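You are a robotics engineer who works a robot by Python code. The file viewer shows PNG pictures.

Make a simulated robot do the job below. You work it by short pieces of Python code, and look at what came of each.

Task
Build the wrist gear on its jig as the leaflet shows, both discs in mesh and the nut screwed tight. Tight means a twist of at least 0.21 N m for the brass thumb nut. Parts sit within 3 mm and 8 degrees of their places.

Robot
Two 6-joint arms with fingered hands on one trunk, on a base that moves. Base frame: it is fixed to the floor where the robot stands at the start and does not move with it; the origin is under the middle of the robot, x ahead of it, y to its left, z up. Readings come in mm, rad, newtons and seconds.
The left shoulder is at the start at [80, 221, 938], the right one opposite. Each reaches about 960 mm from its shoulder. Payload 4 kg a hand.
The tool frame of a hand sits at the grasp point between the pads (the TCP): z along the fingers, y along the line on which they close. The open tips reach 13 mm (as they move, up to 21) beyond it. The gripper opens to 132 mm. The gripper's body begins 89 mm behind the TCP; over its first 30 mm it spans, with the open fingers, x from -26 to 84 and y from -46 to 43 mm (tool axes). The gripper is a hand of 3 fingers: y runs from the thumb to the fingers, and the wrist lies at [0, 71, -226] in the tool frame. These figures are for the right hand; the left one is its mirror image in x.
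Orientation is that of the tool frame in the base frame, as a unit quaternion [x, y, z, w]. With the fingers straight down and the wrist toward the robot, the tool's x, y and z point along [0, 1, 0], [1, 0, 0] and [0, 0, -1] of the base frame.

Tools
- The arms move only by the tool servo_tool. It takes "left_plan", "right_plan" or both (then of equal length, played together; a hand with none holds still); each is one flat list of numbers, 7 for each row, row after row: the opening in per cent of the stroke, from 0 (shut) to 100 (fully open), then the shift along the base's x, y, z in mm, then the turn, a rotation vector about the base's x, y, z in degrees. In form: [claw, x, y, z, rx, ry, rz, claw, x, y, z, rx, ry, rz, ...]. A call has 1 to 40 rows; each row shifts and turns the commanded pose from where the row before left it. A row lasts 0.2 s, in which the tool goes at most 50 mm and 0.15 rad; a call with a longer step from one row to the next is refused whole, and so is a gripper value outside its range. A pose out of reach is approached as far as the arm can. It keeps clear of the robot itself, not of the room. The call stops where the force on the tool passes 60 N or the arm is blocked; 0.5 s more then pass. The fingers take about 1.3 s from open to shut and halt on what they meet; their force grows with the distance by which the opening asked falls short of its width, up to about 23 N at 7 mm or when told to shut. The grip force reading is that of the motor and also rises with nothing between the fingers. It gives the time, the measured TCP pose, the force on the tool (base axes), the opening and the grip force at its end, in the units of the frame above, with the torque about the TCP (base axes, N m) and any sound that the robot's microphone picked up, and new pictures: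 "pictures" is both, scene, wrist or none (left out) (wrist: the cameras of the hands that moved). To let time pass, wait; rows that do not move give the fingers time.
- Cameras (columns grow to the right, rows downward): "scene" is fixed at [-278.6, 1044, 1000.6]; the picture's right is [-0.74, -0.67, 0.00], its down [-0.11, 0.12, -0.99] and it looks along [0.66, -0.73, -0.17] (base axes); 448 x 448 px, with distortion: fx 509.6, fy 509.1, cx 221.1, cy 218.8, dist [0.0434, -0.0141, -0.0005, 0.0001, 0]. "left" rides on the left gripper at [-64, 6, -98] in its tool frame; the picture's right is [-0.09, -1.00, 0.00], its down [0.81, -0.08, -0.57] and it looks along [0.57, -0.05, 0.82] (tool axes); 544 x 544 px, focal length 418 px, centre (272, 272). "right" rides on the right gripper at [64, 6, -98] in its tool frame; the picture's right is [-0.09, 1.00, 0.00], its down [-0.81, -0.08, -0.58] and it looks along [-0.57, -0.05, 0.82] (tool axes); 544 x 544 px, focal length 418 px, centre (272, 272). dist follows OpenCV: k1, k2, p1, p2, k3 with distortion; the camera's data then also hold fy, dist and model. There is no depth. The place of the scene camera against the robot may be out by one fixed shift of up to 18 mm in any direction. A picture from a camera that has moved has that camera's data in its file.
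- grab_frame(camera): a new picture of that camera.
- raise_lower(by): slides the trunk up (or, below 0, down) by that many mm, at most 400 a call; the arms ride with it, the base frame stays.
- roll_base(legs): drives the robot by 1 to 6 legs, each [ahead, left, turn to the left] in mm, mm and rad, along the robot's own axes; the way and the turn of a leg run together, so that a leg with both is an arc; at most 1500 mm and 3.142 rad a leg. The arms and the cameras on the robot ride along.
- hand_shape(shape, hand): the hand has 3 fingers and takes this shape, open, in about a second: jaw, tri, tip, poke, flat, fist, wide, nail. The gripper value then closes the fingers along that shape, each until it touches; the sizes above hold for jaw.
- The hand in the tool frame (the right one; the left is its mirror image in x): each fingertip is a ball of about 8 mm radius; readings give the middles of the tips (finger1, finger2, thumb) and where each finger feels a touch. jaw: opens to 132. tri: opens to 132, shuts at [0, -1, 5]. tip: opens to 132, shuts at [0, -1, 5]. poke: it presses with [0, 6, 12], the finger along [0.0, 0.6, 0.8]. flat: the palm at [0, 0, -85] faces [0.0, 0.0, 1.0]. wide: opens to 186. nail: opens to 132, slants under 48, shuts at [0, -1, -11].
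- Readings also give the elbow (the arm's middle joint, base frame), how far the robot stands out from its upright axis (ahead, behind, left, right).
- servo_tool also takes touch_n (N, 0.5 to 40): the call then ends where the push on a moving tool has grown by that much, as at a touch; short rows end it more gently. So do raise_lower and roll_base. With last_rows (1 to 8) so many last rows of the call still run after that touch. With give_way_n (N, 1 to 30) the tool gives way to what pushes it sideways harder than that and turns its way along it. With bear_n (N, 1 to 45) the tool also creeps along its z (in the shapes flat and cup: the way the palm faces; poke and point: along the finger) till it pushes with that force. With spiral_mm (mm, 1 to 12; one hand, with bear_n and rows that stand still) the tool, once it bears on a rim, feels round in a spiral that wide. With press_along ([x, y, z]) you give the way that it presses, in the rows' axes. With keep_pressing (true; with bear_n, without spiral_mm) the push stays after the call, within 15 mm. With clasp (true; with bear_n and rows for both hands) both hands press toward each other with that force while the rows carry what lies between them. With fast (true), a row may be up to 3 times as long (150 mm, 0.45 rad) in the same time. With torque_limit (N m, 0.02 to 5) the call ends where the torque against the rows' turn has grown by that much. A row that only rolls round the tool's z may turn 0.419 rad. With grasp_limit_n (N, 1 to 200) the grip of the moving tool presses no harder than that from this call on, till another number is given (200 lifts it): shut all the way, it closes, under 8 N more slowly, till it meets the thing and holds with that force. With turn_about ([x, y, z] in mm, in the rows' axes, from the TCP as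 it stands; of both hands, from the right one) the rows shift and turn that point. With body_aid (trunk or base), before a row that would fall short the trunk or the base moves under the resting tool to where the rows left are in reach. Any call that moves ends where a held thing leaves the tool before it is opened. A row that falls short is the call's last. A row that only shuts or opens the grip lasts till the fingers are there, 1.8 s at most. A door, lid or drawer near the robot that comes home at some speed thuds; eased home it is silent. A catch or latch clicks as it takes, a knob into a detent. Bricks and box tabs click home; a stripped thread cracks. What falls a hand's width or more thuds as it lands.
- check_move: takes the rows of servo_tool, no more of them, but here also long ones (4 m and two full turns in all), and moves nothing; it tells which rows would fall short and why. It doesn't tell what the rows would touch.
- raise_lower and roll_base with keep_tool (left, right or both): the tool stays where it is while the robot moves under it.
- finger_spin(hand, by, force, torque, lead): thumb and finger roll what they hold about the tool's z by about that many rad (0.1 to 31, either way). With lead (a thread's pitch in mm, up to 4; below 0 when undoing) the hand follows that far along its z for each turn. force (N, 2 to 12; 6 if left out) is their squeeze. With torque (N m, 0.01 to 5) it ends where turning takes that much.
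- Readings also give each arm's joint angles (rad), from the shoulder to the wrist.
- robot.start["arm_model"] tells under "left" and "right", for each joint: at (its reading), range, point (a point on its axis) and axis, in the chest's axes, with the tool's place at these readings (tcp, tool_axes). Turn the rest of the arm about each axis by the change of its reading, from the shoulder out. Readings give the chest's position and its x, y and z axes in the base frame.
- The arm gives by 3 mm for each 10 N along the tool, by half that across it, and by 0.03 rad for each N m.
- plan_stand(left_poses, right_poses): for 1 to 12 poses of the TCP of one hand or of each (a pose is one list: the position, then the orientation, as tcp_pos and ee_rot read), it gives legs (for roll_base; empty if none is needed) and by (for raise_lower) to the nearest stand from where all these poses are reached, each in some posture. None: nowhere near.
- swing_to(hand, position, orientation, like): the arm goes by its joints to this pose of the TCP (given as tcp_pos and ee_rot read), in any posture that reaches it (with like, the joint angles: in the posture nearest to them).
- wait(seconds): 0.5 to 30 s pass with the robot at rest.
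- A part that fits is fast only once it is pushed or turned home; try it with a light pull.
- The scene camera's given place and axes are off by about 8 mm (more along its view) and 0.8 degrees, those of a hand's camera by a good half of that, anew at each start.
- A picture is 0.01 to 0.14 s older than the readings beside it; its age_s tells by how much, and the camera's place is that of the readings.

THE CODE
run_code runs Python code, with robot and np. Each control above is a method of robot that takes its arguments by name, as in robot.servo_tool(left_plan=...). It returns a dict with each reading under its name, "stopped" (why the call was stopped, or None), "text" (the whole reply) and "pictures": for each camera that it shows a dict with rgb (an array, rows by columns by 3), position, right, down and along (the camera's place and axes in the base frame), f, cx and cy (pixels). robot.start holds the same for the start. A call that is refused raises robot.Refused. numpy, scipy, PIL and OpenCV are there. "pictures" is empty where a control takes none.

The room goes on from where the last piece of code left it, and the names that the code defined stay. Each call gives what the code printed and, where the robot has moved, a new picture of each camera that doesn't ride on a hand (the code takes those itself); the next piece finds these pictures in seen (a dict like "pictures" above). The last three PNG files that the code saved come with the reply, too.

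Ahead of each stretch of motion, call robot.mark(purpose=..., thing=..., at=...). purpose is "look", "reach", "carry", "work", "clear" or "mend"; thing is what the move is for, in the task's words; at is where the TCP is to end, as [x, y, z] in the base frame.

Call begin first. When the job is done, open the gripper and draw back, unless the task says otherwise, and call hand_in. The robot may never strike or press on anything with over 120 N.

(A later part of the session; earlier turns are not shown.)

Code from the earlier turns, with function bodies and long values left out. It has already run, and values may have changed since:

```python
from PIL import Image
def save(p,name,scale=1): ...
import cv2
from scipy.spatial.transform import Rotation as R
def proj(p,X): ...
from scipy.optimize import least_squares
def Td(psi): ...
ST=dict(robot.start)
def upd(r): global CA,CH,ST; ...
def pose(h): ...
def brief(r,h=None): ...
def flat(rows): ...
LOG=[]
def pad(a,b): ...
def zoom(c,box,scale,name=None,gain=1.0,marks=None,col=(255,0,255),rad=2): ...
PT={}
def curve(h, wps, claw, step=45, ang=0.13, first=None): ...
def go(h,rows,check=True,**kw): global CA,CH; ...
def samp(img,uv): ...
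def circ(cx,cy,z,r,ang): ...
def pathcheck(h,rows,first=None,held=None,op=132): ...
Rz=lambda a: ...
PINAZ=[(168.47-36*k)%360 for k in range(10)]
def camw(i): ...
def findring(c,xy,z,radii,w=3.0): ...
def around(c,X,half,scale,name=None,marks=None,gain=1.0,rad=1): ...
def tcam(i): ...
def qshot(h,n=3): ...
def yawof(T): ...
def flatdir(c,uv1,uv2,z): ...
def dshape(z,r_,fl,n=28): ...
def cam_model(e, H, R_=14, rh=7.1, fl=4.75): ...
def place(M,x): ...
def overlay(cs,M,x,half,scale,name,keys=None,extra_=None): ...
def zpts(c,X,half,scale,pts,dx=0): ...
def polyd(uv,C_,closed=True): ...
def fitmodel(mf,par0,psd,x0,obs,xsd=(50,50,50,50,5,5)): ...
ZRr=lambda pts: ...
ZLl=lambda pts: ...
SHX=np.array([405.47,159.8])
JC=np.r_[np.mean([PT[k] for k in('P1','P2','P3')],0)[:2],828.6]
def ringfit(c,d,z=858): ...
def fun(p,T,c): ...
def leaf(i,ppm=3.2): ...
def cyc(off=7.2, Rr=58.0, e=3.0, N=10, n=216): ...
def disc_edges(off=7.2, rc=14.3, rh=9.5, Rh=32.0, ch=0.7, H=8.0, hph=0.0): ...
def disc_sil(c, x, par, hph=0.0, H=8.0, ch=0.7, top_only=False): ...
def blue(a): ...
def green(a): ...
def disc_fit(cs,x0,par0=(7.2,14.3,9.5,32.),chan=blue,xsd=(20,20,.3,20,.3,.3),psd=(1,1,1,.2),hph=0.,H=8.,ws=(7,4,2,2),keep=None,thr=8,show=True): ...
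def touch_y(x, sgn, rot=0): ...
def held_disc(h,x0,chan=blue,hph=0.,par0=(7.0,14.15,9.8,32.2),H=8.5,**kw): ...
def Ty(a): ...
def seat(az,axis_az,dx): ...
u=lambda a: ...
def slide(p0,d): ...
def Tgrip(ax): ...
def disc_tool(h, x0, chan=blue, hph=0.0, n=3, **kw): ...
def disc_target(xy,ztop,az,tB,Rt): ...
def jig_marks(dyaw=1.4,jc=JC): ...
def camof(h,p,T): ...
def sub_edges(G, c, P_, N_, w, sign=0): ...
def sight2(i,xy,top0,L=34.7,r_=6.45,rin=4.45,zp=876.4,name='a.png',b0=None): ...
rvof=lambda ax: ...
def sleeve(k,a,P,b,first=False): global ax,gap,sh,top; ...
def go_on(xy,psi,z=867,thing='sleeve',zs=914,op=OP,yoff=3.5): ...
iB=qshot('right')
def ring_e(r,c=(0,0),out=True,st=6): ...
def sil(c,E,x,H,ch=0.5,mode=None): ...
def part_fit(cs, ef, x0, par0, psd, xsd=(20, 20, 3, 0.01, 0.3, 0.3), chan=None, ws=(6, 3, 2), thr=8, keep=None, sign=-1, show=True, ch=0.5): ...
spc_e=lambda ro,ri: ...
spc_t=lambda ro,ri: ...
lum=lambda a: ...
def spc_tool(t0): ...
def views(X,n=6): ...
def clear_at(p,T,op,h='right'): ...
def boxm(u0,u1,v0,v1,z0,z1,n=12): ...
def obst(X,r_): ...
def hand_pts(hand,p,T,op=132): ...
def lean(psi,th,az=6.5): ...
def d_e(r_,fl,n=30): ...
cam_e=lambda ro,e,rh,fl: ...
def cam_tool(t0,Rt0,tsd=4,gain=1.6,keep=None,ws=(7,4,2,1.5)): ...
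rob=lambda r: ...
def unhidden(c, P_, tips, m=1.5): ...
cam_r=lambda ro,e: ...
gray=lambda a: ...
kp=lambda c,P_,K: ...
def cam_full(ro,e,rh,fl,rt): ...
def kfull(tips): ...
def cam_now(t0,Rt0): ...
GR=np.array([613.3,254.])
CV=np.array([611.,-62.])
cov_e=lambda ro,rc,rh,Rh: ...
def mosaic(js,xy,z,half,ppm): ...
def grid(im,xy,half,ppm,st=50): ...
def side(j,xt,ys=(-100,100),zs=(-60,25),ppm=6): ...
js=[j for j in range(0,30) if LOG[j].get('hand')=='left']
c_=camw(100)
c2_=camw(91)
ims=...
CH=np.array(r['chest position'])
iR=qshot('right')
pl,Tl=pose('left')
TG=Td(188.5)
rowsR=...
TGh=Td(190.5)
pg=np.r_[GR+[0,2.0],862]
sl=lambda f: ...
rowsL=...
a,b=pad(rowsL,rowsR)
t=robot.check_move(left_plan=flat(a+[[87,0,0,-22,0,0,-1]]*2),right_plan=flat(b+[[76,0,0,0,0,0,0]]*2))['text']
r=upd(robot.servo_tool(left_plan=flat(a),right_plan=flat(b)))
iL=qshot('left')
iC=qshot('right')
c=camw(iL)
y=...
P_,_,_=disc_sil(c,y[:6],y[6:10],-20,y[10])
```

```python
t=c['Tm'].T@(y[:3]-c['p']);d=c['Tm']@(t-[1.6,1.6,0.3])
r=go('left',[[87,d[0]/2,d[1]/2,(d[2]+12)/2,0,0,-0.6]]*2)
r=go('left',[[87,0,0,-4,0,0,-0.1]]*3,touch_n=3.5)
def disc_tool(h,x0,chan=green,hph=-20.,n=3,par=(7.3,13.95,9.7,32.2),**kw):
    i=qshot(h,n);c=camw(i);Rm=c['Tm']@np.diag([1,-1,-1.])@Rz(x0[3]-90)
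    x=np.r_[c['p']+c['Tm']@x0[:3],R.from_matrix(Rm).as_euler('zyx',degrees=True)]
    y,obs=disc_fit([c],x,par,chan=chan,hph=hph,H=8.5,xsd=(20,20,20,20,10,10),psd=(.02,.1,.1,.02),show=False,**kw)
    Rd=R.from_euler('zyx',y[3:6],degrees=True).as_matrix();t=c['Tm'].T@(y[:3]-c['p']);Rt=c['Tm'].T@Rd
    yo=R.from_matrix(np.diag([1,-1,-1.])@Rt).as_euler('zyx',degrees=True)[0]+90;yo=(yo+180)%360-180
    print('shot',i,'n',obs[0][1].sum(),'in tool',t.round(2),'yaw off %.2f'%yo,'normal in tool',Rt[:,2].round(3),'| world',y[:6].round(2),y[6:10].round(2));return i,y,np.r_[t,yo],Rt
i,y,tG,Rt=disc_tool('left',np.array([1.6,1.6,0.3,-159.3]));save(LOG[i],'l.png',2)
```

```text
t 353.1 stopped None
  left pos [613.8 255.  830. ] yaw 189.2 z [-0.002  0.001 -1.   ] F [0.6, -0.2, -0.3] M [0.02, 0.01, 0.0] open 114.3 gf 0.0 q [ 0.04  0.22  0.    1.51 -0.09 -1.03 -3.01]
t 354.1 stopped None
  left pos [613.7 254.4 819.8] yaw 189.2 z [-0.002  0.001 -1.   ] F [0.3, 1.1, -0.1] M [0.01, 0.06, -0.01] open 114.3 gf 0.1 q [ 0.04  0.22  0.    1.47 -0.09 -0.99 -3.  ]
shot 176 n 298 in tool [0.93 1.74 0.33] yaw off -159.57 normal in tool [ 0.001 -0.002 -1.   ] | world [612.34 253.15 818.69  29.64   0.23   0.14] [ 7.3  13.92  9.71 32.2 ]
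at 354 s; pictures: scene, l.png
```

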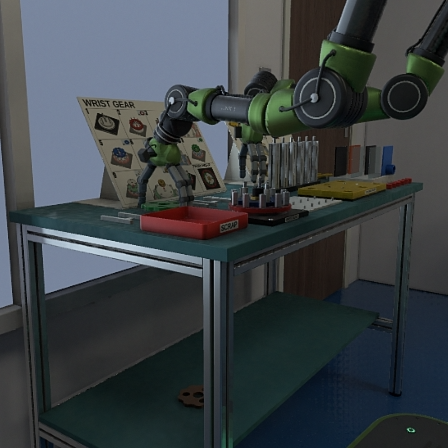

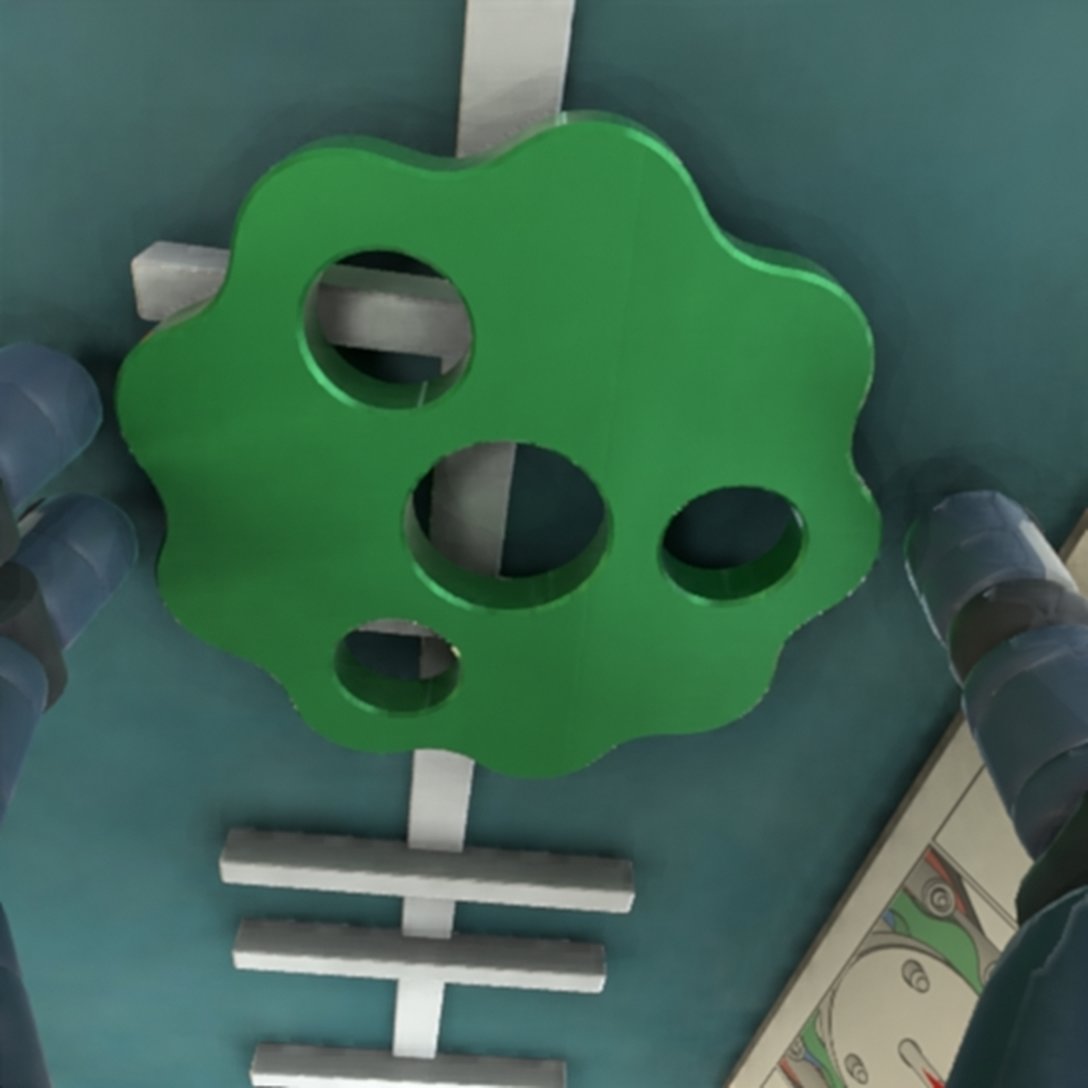

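```python
r=go('left',[[0,0,0,0,0,0,0]],check=False,grasp_limit_n=10);print(r['left_fingertips'])
robot.mark(purpose='carry',thing='green disc',at=[407,164,873])
r=go('left',[[0,0,0,7,0,0,0.5],[0,-3,-1,12,0,0,1.5]],check=False)
i,y,tG,Rt=disc_tool('left',tG);save(LOG[i],'l.png',2)
print(PINAZ[0])
cR=camw(iR)
for k in (0,6,7,8,9):
    p=JC[:2]+58.1*u(PINAZ[k]+1.4);f,s=findring(cR,p,858.6,(6.5,4.1),w=2.0);print('roller',k,(f-p).round(2),round(s,1))
for nm,xy_,z,rr in [('SH',SHX,887.9,(2.9,)),('P1',PT['P1'][:2],876.4,(2.0,)),('P2',PT['P2'][:2],876.4,(2.0,)),('P3',PT['P3'][:2],876.4,(2.0,))]:
    f,s=findring(cR,xy_,z,rr,w=1.8);print(nm,(f-xy_).round(2),round(s,1))
```

```text
t 355.4 stopped None
  left pos [613.6 254.4 819.3] yaw 189.2 z [-0.002  0.001 -1.   ] F [0.5, -0.4, 0.1] M [0.0, 0.02, -0.01] open 100.9 gf 10.2 q [ 0.04  0.22  0.    1.47 -0.09 -0.99 -3.  ]
   ['left_mean force: [-0.03, -0.22, -0.01]', 'left_touch: [[-12.0, 52.9, 6.3], [12.2, 53.0, 5.6], [-0.1, -51.4, 3.8]]', 'right_mean force: [0.14, 0.21, -0.01]']
[[-11.8, 59.5, 6.5], [12.0, 59.5, 4.4], [0.0, -57.0, 3.4]]
t 356.4 stopped None
  left pos [611.1 254.1 838. ] yaw 191.0 z [-0.001 -0.002 -1.   ] F [0.2, 0.4, -1.7] M [0.0, -0.03, 0.0] open 100.8 gf 10.2 q [ 0.04  0.21  0.    1.54 -0.11 -1.05 -2.97]
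   ['left_touch: [[-11.6, 53.0, 6.1], [12.4, 52.8, 5.2], [-0.2, -50.8, 4.3]]']
shot 177 n 309 in tool [1.19 2.21 0.42] yaw off -159.60 normal in tool [-0.008  0.004 -1.   ] | world [609.07 251.69 836.55  31.38  -0.22  -0.45] [ 7.3  14.26  9.87 32.4 ]
168.47
roller 0 [-0.2 -0.4] 27.8
roller 6 [ 0.1 -0.4] 33.5
roller 7 [-0.3 -0.6] 24.0
roller 8 [-0.8  2. ] 13.6
roller 9 [-0.2 -0.3] 33.8
SH [0.3 0.5] 10.0
P1 [-0.5  0.5] 9.1
P2 [-0.6 -0.1] 10.3
P3 [0.4 0. ] 13.5
at 356 s; pictures: scene, l.png
```

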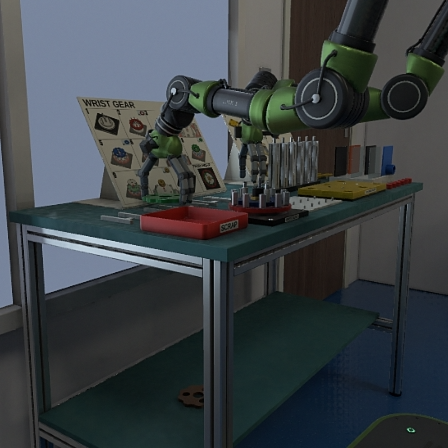

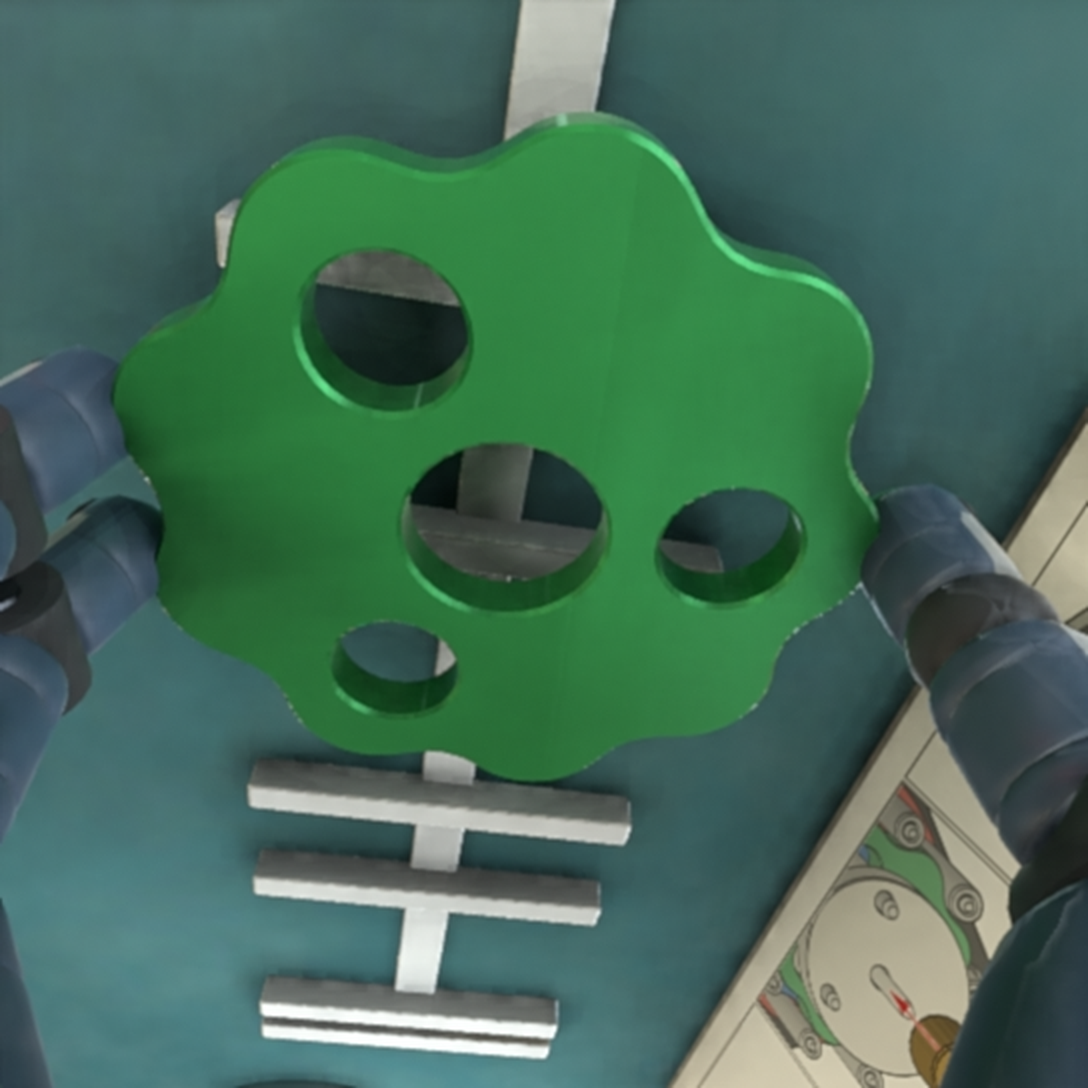

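```python
GC=np.array(SHX)+3*u(96.4);AZG=57.65
pj,TJ=disc_target(GC,902.5,AZG,tG,Rt);print(pj,yawof(TJ))
pl,Tl=pose('left');sl=lambda f:R.from_rotvec(f*R.from_matrix(TJ@Tl.T).as_rotvec()).as_matrix()@Tl
rows=curve('left',[(np.array([575,238,865.]),sl(0.25)),(np.array([515,210,893.]),sl(0.55)),(np.array([460,186,905.]),sl(0.85)),(pj,TJ)],0,step=21)
r=go('left',rows)
i,y,tG,Rt=disc_tool('left',tG);c=camw(i)
zoom(c,(20,0,520,420),2.6,'a.png',1.0,proj(c,jig_marks()),rad=1)
for nm,xy_,z,rr in [('SH',SHX,887.9,(2.9,)),('P1',PT['P1'][:2],876.4,(2.0,)),('P2',PT['P2'][:2],876.4,(2.0,)),('P3',PT['P3'][:2],876.4,(2.0,))]:
    f,s=findring(c,xy_,z,rr,w=1.8);print(nm,(f-xy_).round(2),round(s,1))
```

```text
[406.18014053 165.06787229 902.91712784] 217.25024225371922
t 359.4 stopped None
  left pos [405.9 163.9 900.9] yaw 217.1 z [-0.011  0.01  -1.   ] F [-0.4, -0.2, -1.2] M [-0.04, 0.01, -0.02] open 100.5 gf 10.7 q [-0.36 -0.21  0.    2.19 -0.58 -1.57 -2.26]
   ['left_touch: [[-12.3, 53.1, 6.1], [11.8, 53.5, 5.3], [1.2, -51.6, 3.9]]']
shot 178 n 294 in tool [1.5  2.31 0.76] yaw off -159.73 normal in tool [-0.003  0.008 -1.   ] | world [405.15 161.45 900.46  57.37   0.16   0.68] [ 7.3  14.45 10.13 32.21]
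SH [ 0.9 -1.8] 9.5
P1 [ 2.2 -2.2] 4.2
P2 [ 0.3 -1.3] 12.0
P3 [2.2 2.2] 4.7
at 359 s; pictures: scene, a.png
```

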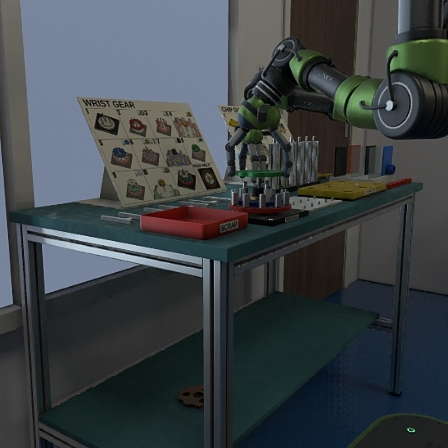

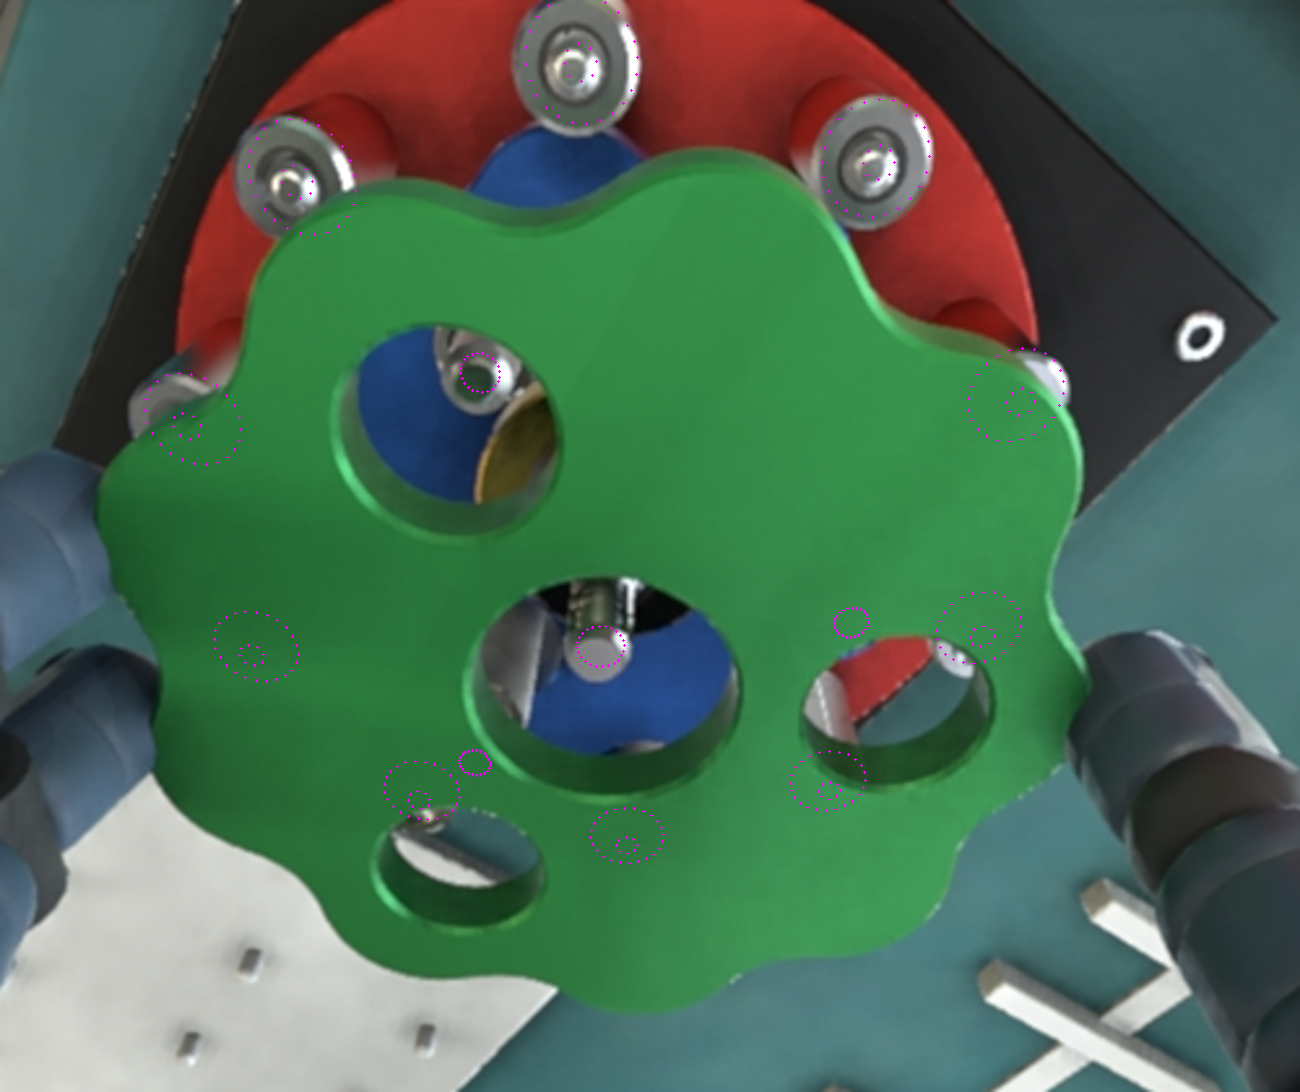

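```python
r=go('left',[[0,0,0.9,-5,-0.5,0,0.25],[0,0,0,-5,0,0,0]]+[[0,0,0,-4.5,0,0,0]]*3,check=False,touch_n=4)
i,y,tG,Rt=disc_tool('left',tG);c=camw(i)
def pins_in(c,names=('SH','P1','P2','P3'),dz=0):
    out={}
    G=c['rgb'].astype(np.float32)
    for nm in names:
        xy_,z,rr=(np.array(SHX),887.9,2.9) if nm=='SH' else (PT[nm][:2],876.4,2.0)
        f,s=findring(c,xy_,z+dz,(rr,),w=2.2);out[nm]=f-xy_;print(nm,(f-xy_).round(2),round(s,1))
    return out
o=pins_in(c)
for k in (0,1,2):
    p=JC[:2]+58.1*u(PINAZ[k]+1.4);f,s=findring(c,p,858.6,(6.5,4.1),w=2.0);print('roller',k,(f-p).round(2),round(s,1))
zoom(c,(20,0,520,420),2.6,'a.png',1.0,proj(c,jig_marks()),rad=1)
```

```text
t 360.9 stopped None
  left pos [405.1 165.3 879.3] yaw 217.4 z [-0.007 -0.001 -1.   ] F [-0.5, -0.6, -1.5] M [0.01, 0.01, 0.01] open 100.5 gf 9.5 q [-0.35 -0.23  0.    2.14 -0.58 -1.51 -2.22]
   ['left_touch: [[-11.3, 53.0, 6.2], [12.0, 52.4, 5.5], [1.3, -50.5, 3.5]]']
shot 179 n 273 in tool [1.25 2.17 0.53] yaw off -159.74 normal in tool [-0.001  0.006 -1.   ] | world [404.5  163.34 878.46  57.71   0.07   0.21] [ 7.3  13.62  9.98 32.2 ]
SH [ 1.  -2.1] 9.3
P1 [ 2.  -1.6] 13.7
P2 [ 0.  -1.1] 14.4
P3 [1.6 1.5] 12.7
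roller 0 [-0.8 -0.5] 16.7
roller 1 [-0.4 -0.7] 17.8
roller 2 [-0.6 -0.4] 21.8
at 361 s; pictures: scene, a.png
```

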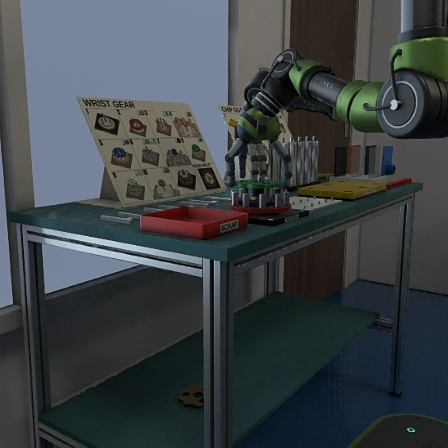

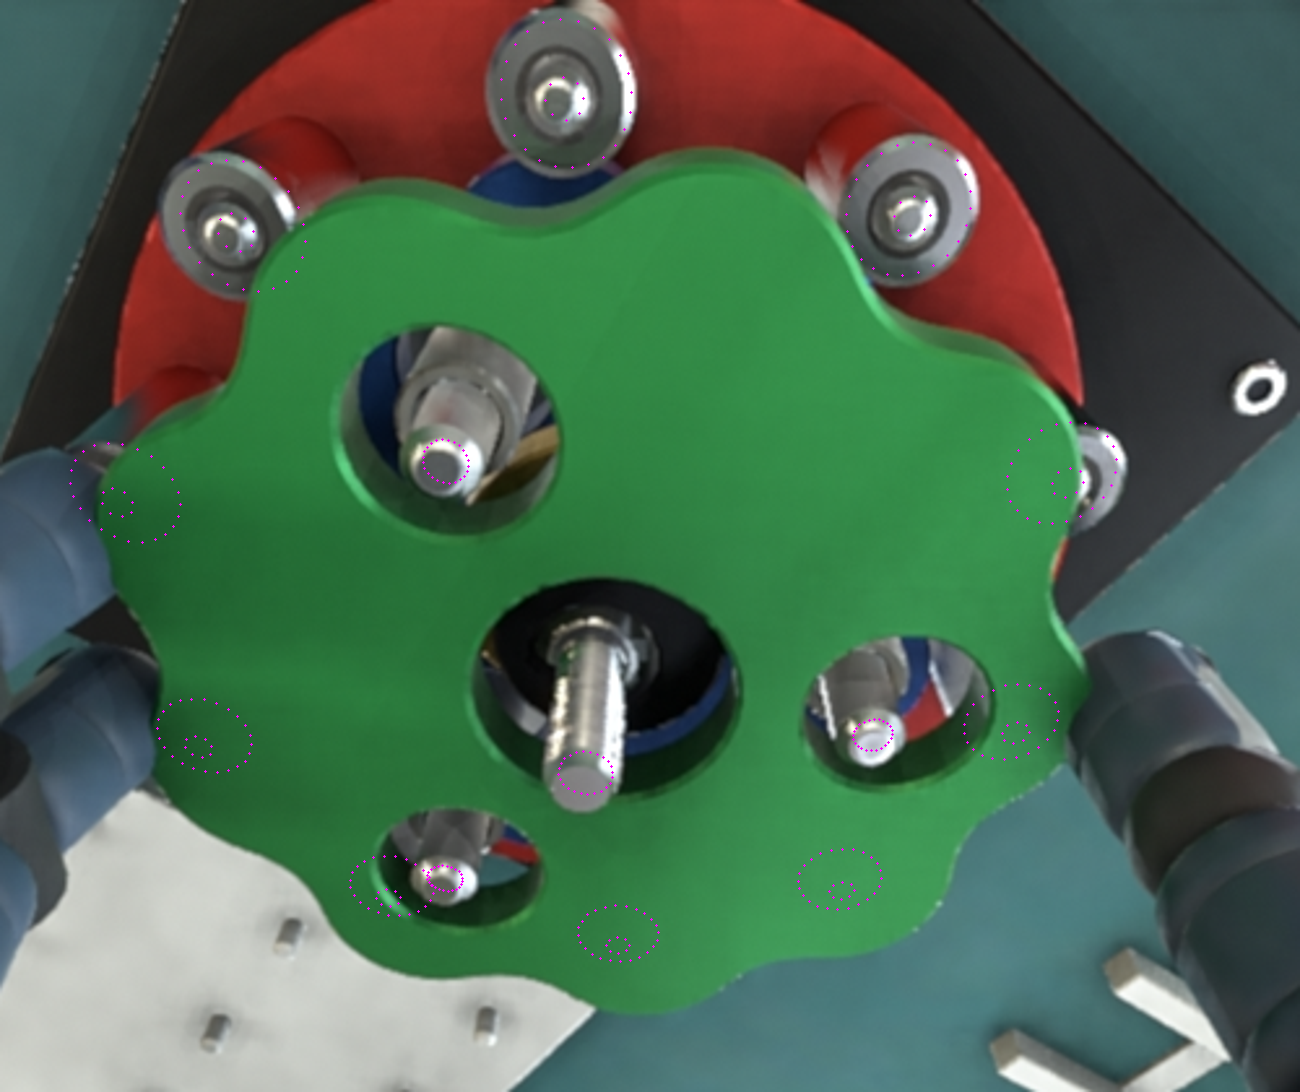

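```python
def cam_shift(c,pts,box0=(20,0),s=2.6,yaw=False):
    X=np.array([p for p,_ in pts],float);uv=np.array([q for _,q in pts],float)/s+np.array(box0)
    f=lambda d:(proj(c,X+d)-uv).ravel()
    sol=least_squares(f,np.zeros(3));print('jig appears shifted by',sol.x.round(2),'res',np.abs(sol.fun).max().round(2));return sol.x
rp=lambda k:np.r_[JC[:2]+58.1*u(PINAZ[k]+1.4),858]
print((proj(c,np.array([rp(0),rp(1),rp(2),np.r_[PT['P2'][:2],876.4],np.r_[PT['P1'][:2],876.4],np.r_[PT['P3'][:2],876.4],np.r_[SHX,887.9]]))-[20,0])*2.6)
ims=[around(c,X_,14,14,None,proj(c,X_[None]),rad=2) for X_ in (rp(0),rp(1),rp(2),np.r_[PT['P2'][:2],876.4],np.r_[PT['P1'][:2],876.4],np.r_[PT['P3'][:2],876.4],np.r_[SHX,887.9],rp(3))]
Image.fromarray(np.concatenate([np.concatenate(ims[:4],1),np.concatenate(ims[4:],1)],0)).save('b.png')
d=cam_shift(c,[(rp(0),(228,233)),(rp(1),(556,96)),(rp(2),(906,215)),(np.r_[PT['P2'][:2],876.4],(441,466)),(np.r_[PT['P1'][:2],876.4],(872,741)),(np.r_[PT['P3'][:2],876.4],(442,884)),(np.r_[SHX,887.9],(581,783))])
print('disc off by',(y[:2]-d[:2]-GC).round(2),'top z',y[2]-d[2])
```

```text
[[235.96124032 232.79396248]
 [564.79612213  99.07780156]
 [912.58368217 216.09209117]
 [445.89434392 461.83664111]
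 [872.8303824  735.3280112 ]
 [445.38853998 878.65101955]
 [585.85758364 773.28776122]]
jig appears shifted by [-0.49 -0.17  1.29] res 1.76
disc off by [-0.15  0.72] top z 877.1717113291508
at 361 s; pictures: b.png
```

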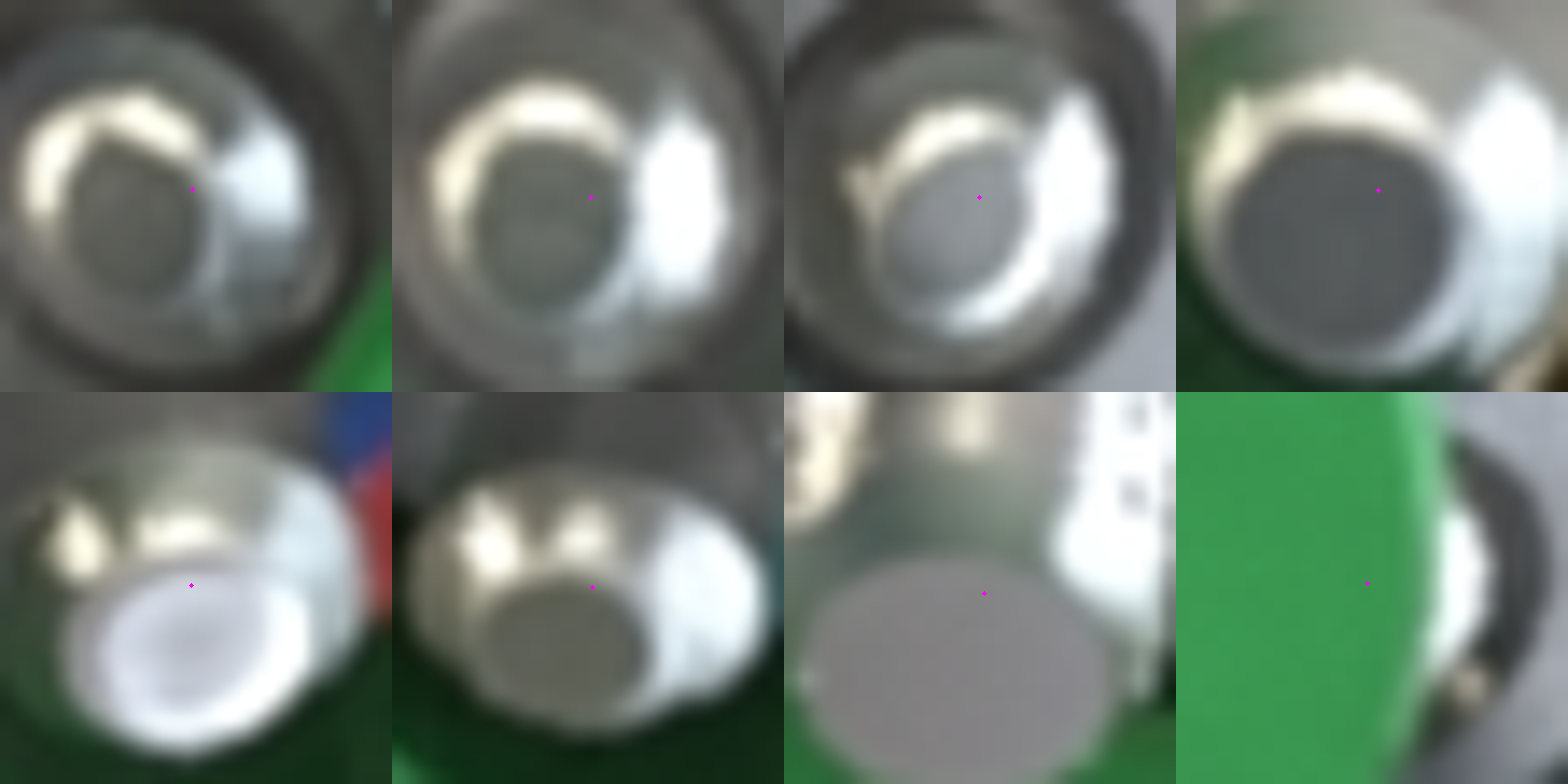

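```python
import inspect
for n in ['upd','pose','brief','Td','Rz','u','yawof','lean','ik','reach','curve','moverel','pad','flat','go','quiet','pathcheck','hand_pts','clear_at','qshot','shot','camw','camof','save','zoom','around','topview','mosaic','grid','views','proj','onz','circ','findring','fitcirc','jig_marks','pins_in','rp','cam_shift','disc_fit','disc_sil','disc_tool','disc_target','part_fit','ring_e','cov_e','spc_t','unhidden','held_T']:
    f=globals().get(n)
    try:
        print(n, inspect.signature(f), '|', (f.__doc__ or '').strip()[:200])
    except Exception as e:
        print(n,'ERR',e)
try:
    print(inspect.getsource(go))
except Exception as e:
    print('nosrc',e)
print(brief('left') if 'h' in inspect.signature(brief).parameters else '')
print(len(LOG), ST.keys())
```

```text
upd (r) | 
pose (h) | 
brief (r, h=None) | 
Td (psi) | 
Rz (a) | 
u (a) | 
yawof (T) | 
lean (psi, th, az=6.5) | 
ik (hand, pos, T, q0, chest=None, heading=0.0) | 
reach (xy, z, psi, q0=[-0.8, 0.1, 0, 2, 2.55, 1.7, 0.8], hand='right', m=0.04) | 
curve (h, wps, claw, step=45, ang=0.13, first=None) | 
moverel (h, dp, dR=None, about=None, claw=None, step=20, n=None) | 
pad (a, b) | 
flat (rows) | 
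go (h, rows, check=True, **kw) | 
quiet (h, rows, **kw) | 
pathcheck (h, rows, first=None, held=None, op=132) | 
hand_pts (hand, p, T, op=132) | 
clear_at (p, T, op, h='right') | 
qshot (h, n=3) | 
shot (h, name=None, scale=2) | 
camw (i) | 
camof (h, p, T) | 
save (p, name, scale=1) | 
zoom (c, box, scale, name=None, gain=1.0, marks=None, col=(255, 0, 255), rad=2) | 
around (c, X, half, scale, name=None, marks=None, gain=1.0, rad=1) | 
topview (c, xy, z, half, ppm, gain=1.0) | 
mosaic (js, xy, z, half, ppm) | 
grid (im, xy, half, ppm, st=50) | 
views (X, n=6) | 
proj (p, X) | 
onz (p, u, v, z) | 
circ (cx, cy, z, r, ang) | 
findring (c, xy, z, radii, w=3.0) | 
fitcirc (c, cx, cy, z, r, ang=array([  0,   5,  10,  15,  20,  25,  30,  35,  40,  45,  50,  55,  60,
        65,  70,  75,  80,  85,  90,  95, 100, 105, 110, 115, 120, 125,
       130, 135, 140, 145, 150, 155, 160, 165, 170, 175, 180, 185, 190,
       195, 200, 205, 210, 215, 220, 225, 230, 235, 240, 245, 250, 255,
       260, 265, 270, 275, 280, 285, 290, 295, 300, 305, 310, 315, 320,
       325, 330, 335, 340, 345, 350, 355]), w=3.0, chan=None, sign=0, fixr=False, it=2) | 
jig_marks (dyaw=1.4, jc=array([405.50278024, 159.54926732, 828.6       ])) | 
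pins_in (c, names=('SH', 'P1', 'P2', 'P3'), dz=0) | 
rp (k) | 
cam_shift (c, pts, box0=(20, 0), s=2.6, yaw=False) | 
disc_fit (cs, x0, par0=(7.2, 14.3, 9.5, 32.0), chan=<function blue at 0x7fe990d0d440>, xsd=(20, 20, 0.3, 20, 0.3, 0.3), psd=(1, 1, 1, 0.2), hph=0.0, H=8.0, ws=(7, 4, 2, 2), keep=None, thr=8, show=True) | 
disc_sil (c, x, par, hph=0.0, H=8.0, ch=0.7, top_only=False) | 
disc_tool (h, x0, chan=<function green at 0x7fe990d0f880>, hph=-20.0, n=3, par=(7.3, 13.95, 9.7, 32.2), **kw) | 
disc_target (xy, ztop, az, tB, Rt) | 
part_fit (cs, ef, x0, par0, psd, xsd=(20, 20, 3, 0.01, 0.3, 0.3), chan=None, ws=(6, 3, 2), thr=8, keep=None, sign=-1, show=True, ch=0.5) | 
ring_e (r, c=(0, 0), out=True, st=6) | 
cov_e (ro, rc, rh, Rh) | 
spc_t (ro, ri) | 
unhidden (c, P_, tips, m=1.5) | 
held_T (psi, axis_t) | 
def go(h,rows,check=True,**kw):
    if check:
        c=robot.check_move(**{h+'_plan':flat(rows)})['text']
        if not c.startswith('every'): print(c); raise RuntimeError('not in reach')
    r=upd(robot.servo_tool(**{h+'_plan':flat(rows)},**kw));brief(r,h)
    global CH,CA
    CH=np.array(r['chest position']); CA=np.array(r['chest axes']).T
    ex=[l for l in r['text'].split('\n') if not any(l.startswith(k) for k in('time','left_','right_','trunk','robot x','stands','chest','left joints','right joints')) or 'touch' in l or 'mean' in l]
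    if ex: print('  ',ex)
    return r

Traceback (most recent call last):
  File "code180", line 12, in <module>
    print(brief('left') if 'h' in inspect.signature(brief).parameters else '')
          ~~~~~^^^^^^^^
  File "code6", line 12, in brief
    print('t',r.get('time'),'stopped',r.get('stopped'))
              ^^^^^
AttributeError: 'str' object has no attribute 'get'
at 361 s; pictures: none, as the robot has not moved
```

```python
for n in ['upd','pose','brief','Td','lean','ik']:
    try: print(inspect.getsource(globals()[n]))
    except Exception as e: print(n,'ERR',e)
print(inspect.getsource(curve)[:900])
i,y,tG,Rt=disc_tool('left',tG)
c=camw(i);save(c,'a.png',2)
print(pose('left'))
```

```text
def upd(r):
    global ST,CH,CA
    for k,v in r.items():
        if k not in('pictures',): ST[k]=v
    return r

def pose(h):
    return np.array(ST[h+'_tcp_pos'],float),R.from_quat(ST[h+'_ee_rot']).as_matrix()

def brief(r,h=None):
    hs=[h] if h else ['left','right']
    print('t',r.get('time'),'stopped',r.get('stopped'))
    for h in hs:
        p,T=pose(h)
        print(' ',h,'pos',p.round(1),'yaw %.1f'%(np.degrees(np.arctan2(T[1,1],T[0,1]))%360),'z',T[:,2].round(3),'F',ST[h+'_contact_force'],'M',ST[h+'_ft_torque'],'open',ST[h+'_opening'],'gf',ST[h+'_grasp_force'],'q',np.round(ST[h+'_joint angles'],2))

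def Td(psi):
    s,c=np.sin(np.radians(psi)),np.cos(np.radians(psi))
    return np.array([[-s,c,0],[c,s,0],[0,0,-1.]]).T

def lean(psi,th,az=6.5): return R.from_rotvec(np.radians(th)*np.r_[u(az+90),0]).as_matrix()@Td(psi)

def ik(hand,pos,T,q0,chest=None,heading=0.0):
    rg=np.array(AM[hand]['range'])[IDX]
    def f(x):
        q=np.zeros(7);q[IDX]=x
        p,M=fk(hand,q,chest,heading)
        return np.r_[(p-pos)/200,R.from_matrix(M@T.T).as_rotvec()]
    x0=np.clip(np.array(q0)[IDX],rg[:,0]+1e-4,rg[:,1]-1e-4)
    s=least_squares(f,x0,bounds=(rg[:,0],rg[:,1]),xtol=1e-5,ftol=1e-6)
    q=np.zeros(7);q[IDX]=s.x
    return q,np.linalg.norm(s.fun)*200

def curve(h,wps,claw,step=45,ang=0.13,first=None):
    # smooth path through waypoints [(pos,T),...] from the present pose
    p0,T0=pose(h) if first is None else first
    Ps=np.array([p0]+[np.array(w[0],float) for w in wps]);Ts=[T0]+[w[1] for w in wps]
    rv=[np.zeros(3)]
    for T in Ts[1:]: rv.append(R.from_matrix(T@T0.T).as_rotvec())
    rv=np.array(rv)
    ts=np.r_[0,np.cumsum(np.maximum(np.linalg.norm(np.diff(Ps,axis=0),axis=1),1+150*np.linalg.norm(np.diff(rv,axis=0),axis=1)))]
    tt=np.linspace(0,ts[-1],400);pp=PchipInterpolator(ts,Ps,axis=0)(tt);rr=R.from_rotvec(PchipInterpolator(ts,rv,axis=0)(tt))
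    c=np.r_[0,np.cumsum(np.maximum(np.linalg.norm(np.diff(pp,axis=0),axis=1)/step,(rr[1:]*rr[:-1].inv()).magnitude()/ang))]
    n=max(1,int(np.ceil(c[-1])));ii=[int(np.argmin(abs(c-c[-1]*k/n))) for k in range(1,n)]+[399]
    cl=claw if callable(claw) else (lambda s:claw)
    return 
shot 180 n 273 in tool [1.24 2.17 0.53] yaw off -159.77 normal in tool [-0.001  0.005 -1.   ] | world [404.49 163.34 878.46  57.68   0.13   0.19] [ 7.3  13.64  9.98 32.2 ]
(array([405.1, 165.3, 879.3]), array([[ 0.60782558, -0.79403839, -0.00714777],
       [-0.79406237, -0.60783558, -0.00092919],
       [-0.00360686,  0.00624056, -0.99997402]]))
at 361 s; pictures: a.png
```

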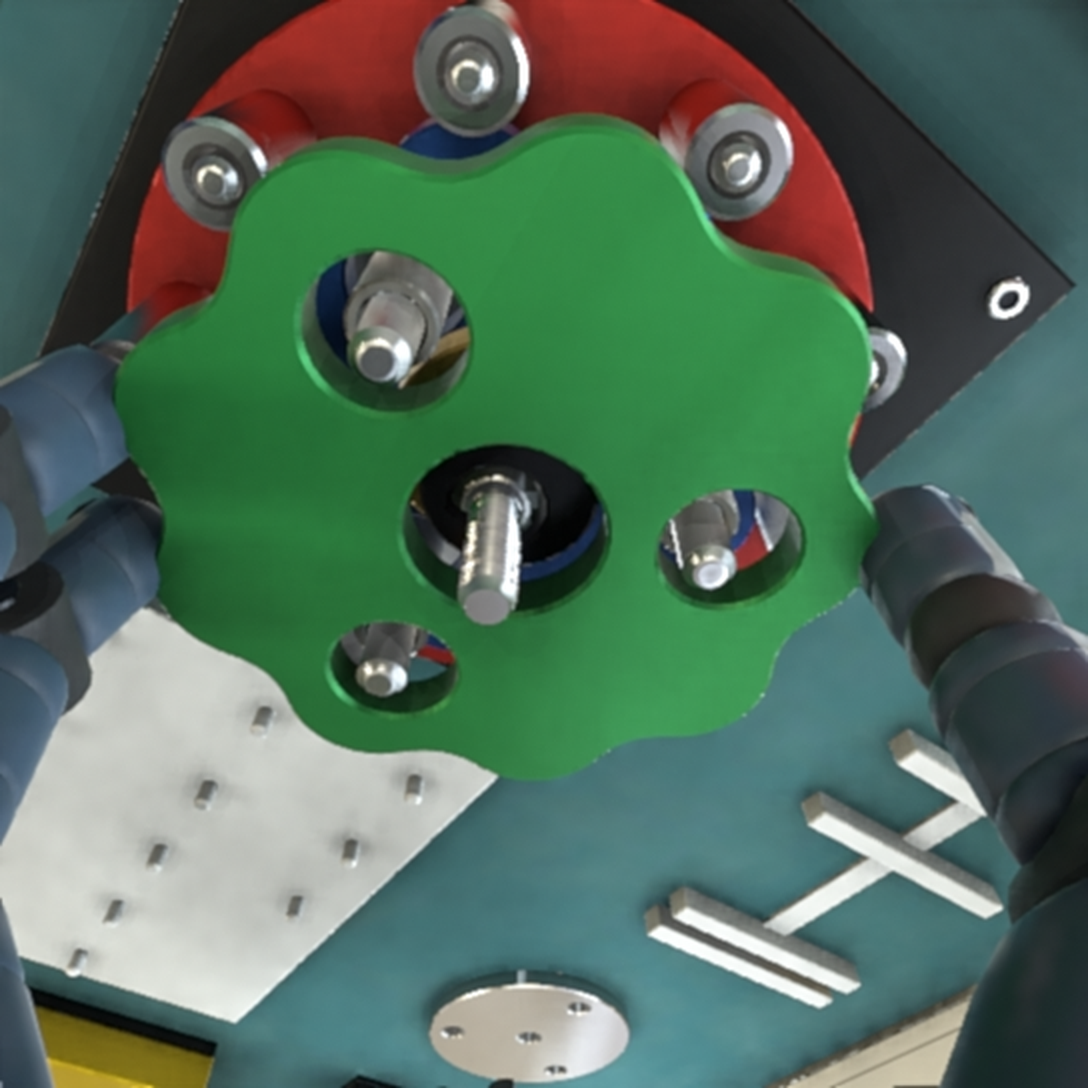

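```python
robot.mark(purpose='carry',thing='green disc',at=[405.2,164.3,873])
rows=[[0,0.1,-0.9,-1.3,0,0,0],[0,0,0,-1.7,0,0,0],[0,0,0,-1.7,0,0,0],[0,0,0,-1.5,0,0,0]]
r=go('left',rows,touch_n=4)
i,y,tG2,Rt2=disc_tool('left',tG)
c=camw(i);save(c,'a.png',2)
```

```text
t 362.1 stopped None
  left pos [406.  164.2 872.8] yaw 217.4 z [-0.006  0.001 -1.   ] F [-0.5, 0.2, -1.2] M [-0.01, 0.01, 0.0] open 100.5 gf 9.9 q [-0.36 -0.23  0.    2.12 -0.58 -1.49 -2.2 ]
   ['left_touch: [[-12.0, 52.9, 6.1], [12.1, 53.1, 5.1], [1.6, -51.0, 5.0]]']
shot 181 n 282 in tool [1.15 2.08 0.44] yaw off -159.81 normal in tool [-0.003  0.002 -1.   ] | world [404.66 162.31 871.58  57.65   0.13   0.03] [ 7.3  13.69  9.88 32.2 ]
at 362 s; pictures: scene, a.png
```

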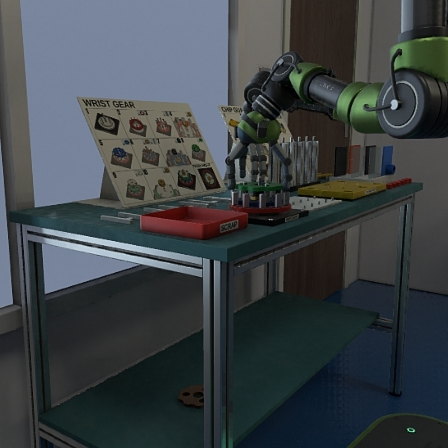

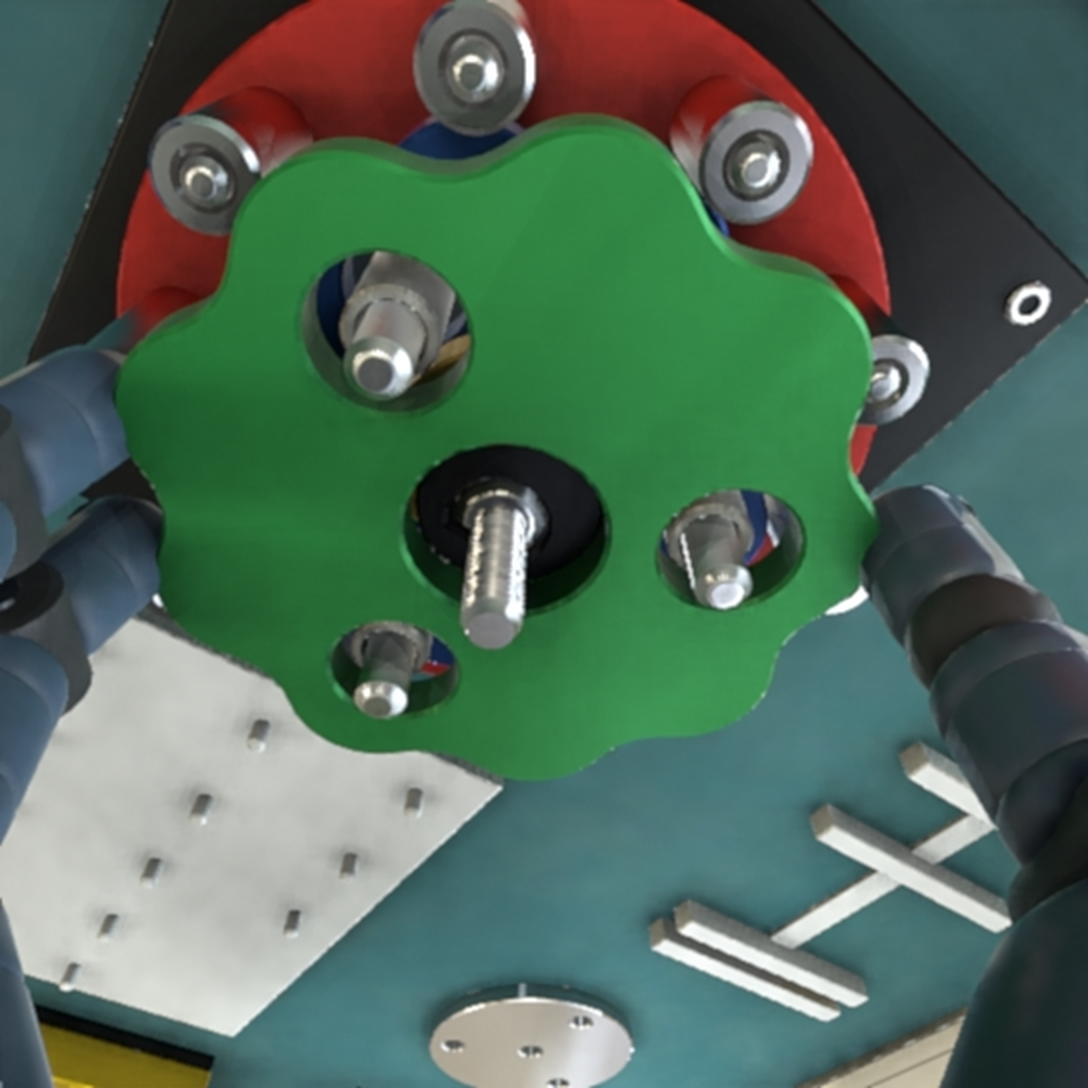

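```python
p,T=pose('left')
for t in ST['left_finger_tips'] if 'left_finger_tips' in ST else []: print(t)
print([k for k in ST.keys()])
tips=[(-12,59,5),(12,59,5),(0,-59,4)]
for t in tips:
    X=p+T@np.array(t,float)
    ds=[np.linalg.norm(X[:2]-rp(k)[:2]) for k in (PINAZ.keys() if isinstance(PINAZ,dict) else range(len(PINAZ)))]
    print(X.round(1),np.sort(ds)[:2].round(1))
```

```text
['stopped', 'text', 'time', 'left_tcp_pos', 'left_ee_rot', 'left_contact_force', 'left_ft_torque', 'left_opening', 'left_grasp_force', 'left_shape', 'left_fingertips', 'left_joint angles', 'left_elbow', 'right_tcp_pos', 'right_ee_rot', 'right_contact_force', 'right_ft_torque', 'right_opening', 'right_grasp_force', 'right_shape', 'right_fingertips', 'right_joint angles', 'right_elbow', 'trunk travel left (down, up)', 'robot x, y, heading', 'stands out', 'chest position', 'chest axes', 'pictures', 'arm_model', "left joints allow a turn about the tool's z of", "right joints allow a turn about the tool's z of", 'stopped in row 4 (right hand)', 'right_touch', 'stopped in row 8 (right hand)', 'left_mean force', 'right_mean force', 'heard', 'stopped in row 14 (right hand)', 'stopped in row 9 (right hand)', 'stopped in row 7 (right hand)', 'left_touch', 'stopped in row 14 (left hand)', 'stopped in row 6 (right hand)']
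[351.8 137.9 868.1] [ 3.9 32.1]
[366.4 118.8 868. ] [15.7 20.3]
[452.8 200.1 868.5] [16.  22.6]
at 362 s; pictures: none, as the robot has not moved
```

```python
robot.mark(purpose='clear',thing='green disc',at=[405.5,164.2,873])
r=go('left',[[86,0,0,0,0,0,0]])
i=qshot('left');c=camw(i);save(c,'a.png',2)
yy,obs=disc_fit([c],np.r_[GC,856,AZG,0,0],(7.3,13.95,9.7,32.2),chan=green,hph=-20.,H=8.5,xsd=(20,20,20,20,10,10),psd=(.02,.1,.1,.02),show=False)
print(yy.round(2),obs[0][1].sum())
```

```text
t 363.1 stopped None
  left pos [406.1 163.7 870.6] yaw 217.4 z [-0.007 -0.001 -1.   ] F [0.7, 0.1, -0.2] M [0.0, 0.0, -0.02] open 114.5 gf 0.0 q [-0.36 -0.23  0.    2.12 -0.58 -1.49 -2.2 ]
   ['left_mean force: [0.48, 0.04, -0.81]', 'right_mean force: [0.07, -0.13, -0.03]']
[405.17 161.4  855.73  57.74  -0.69  -0.03   7.3   13.88   9.88  31.91
   8.5 ] 229
at 363 s; pictures: scene, a.png
```

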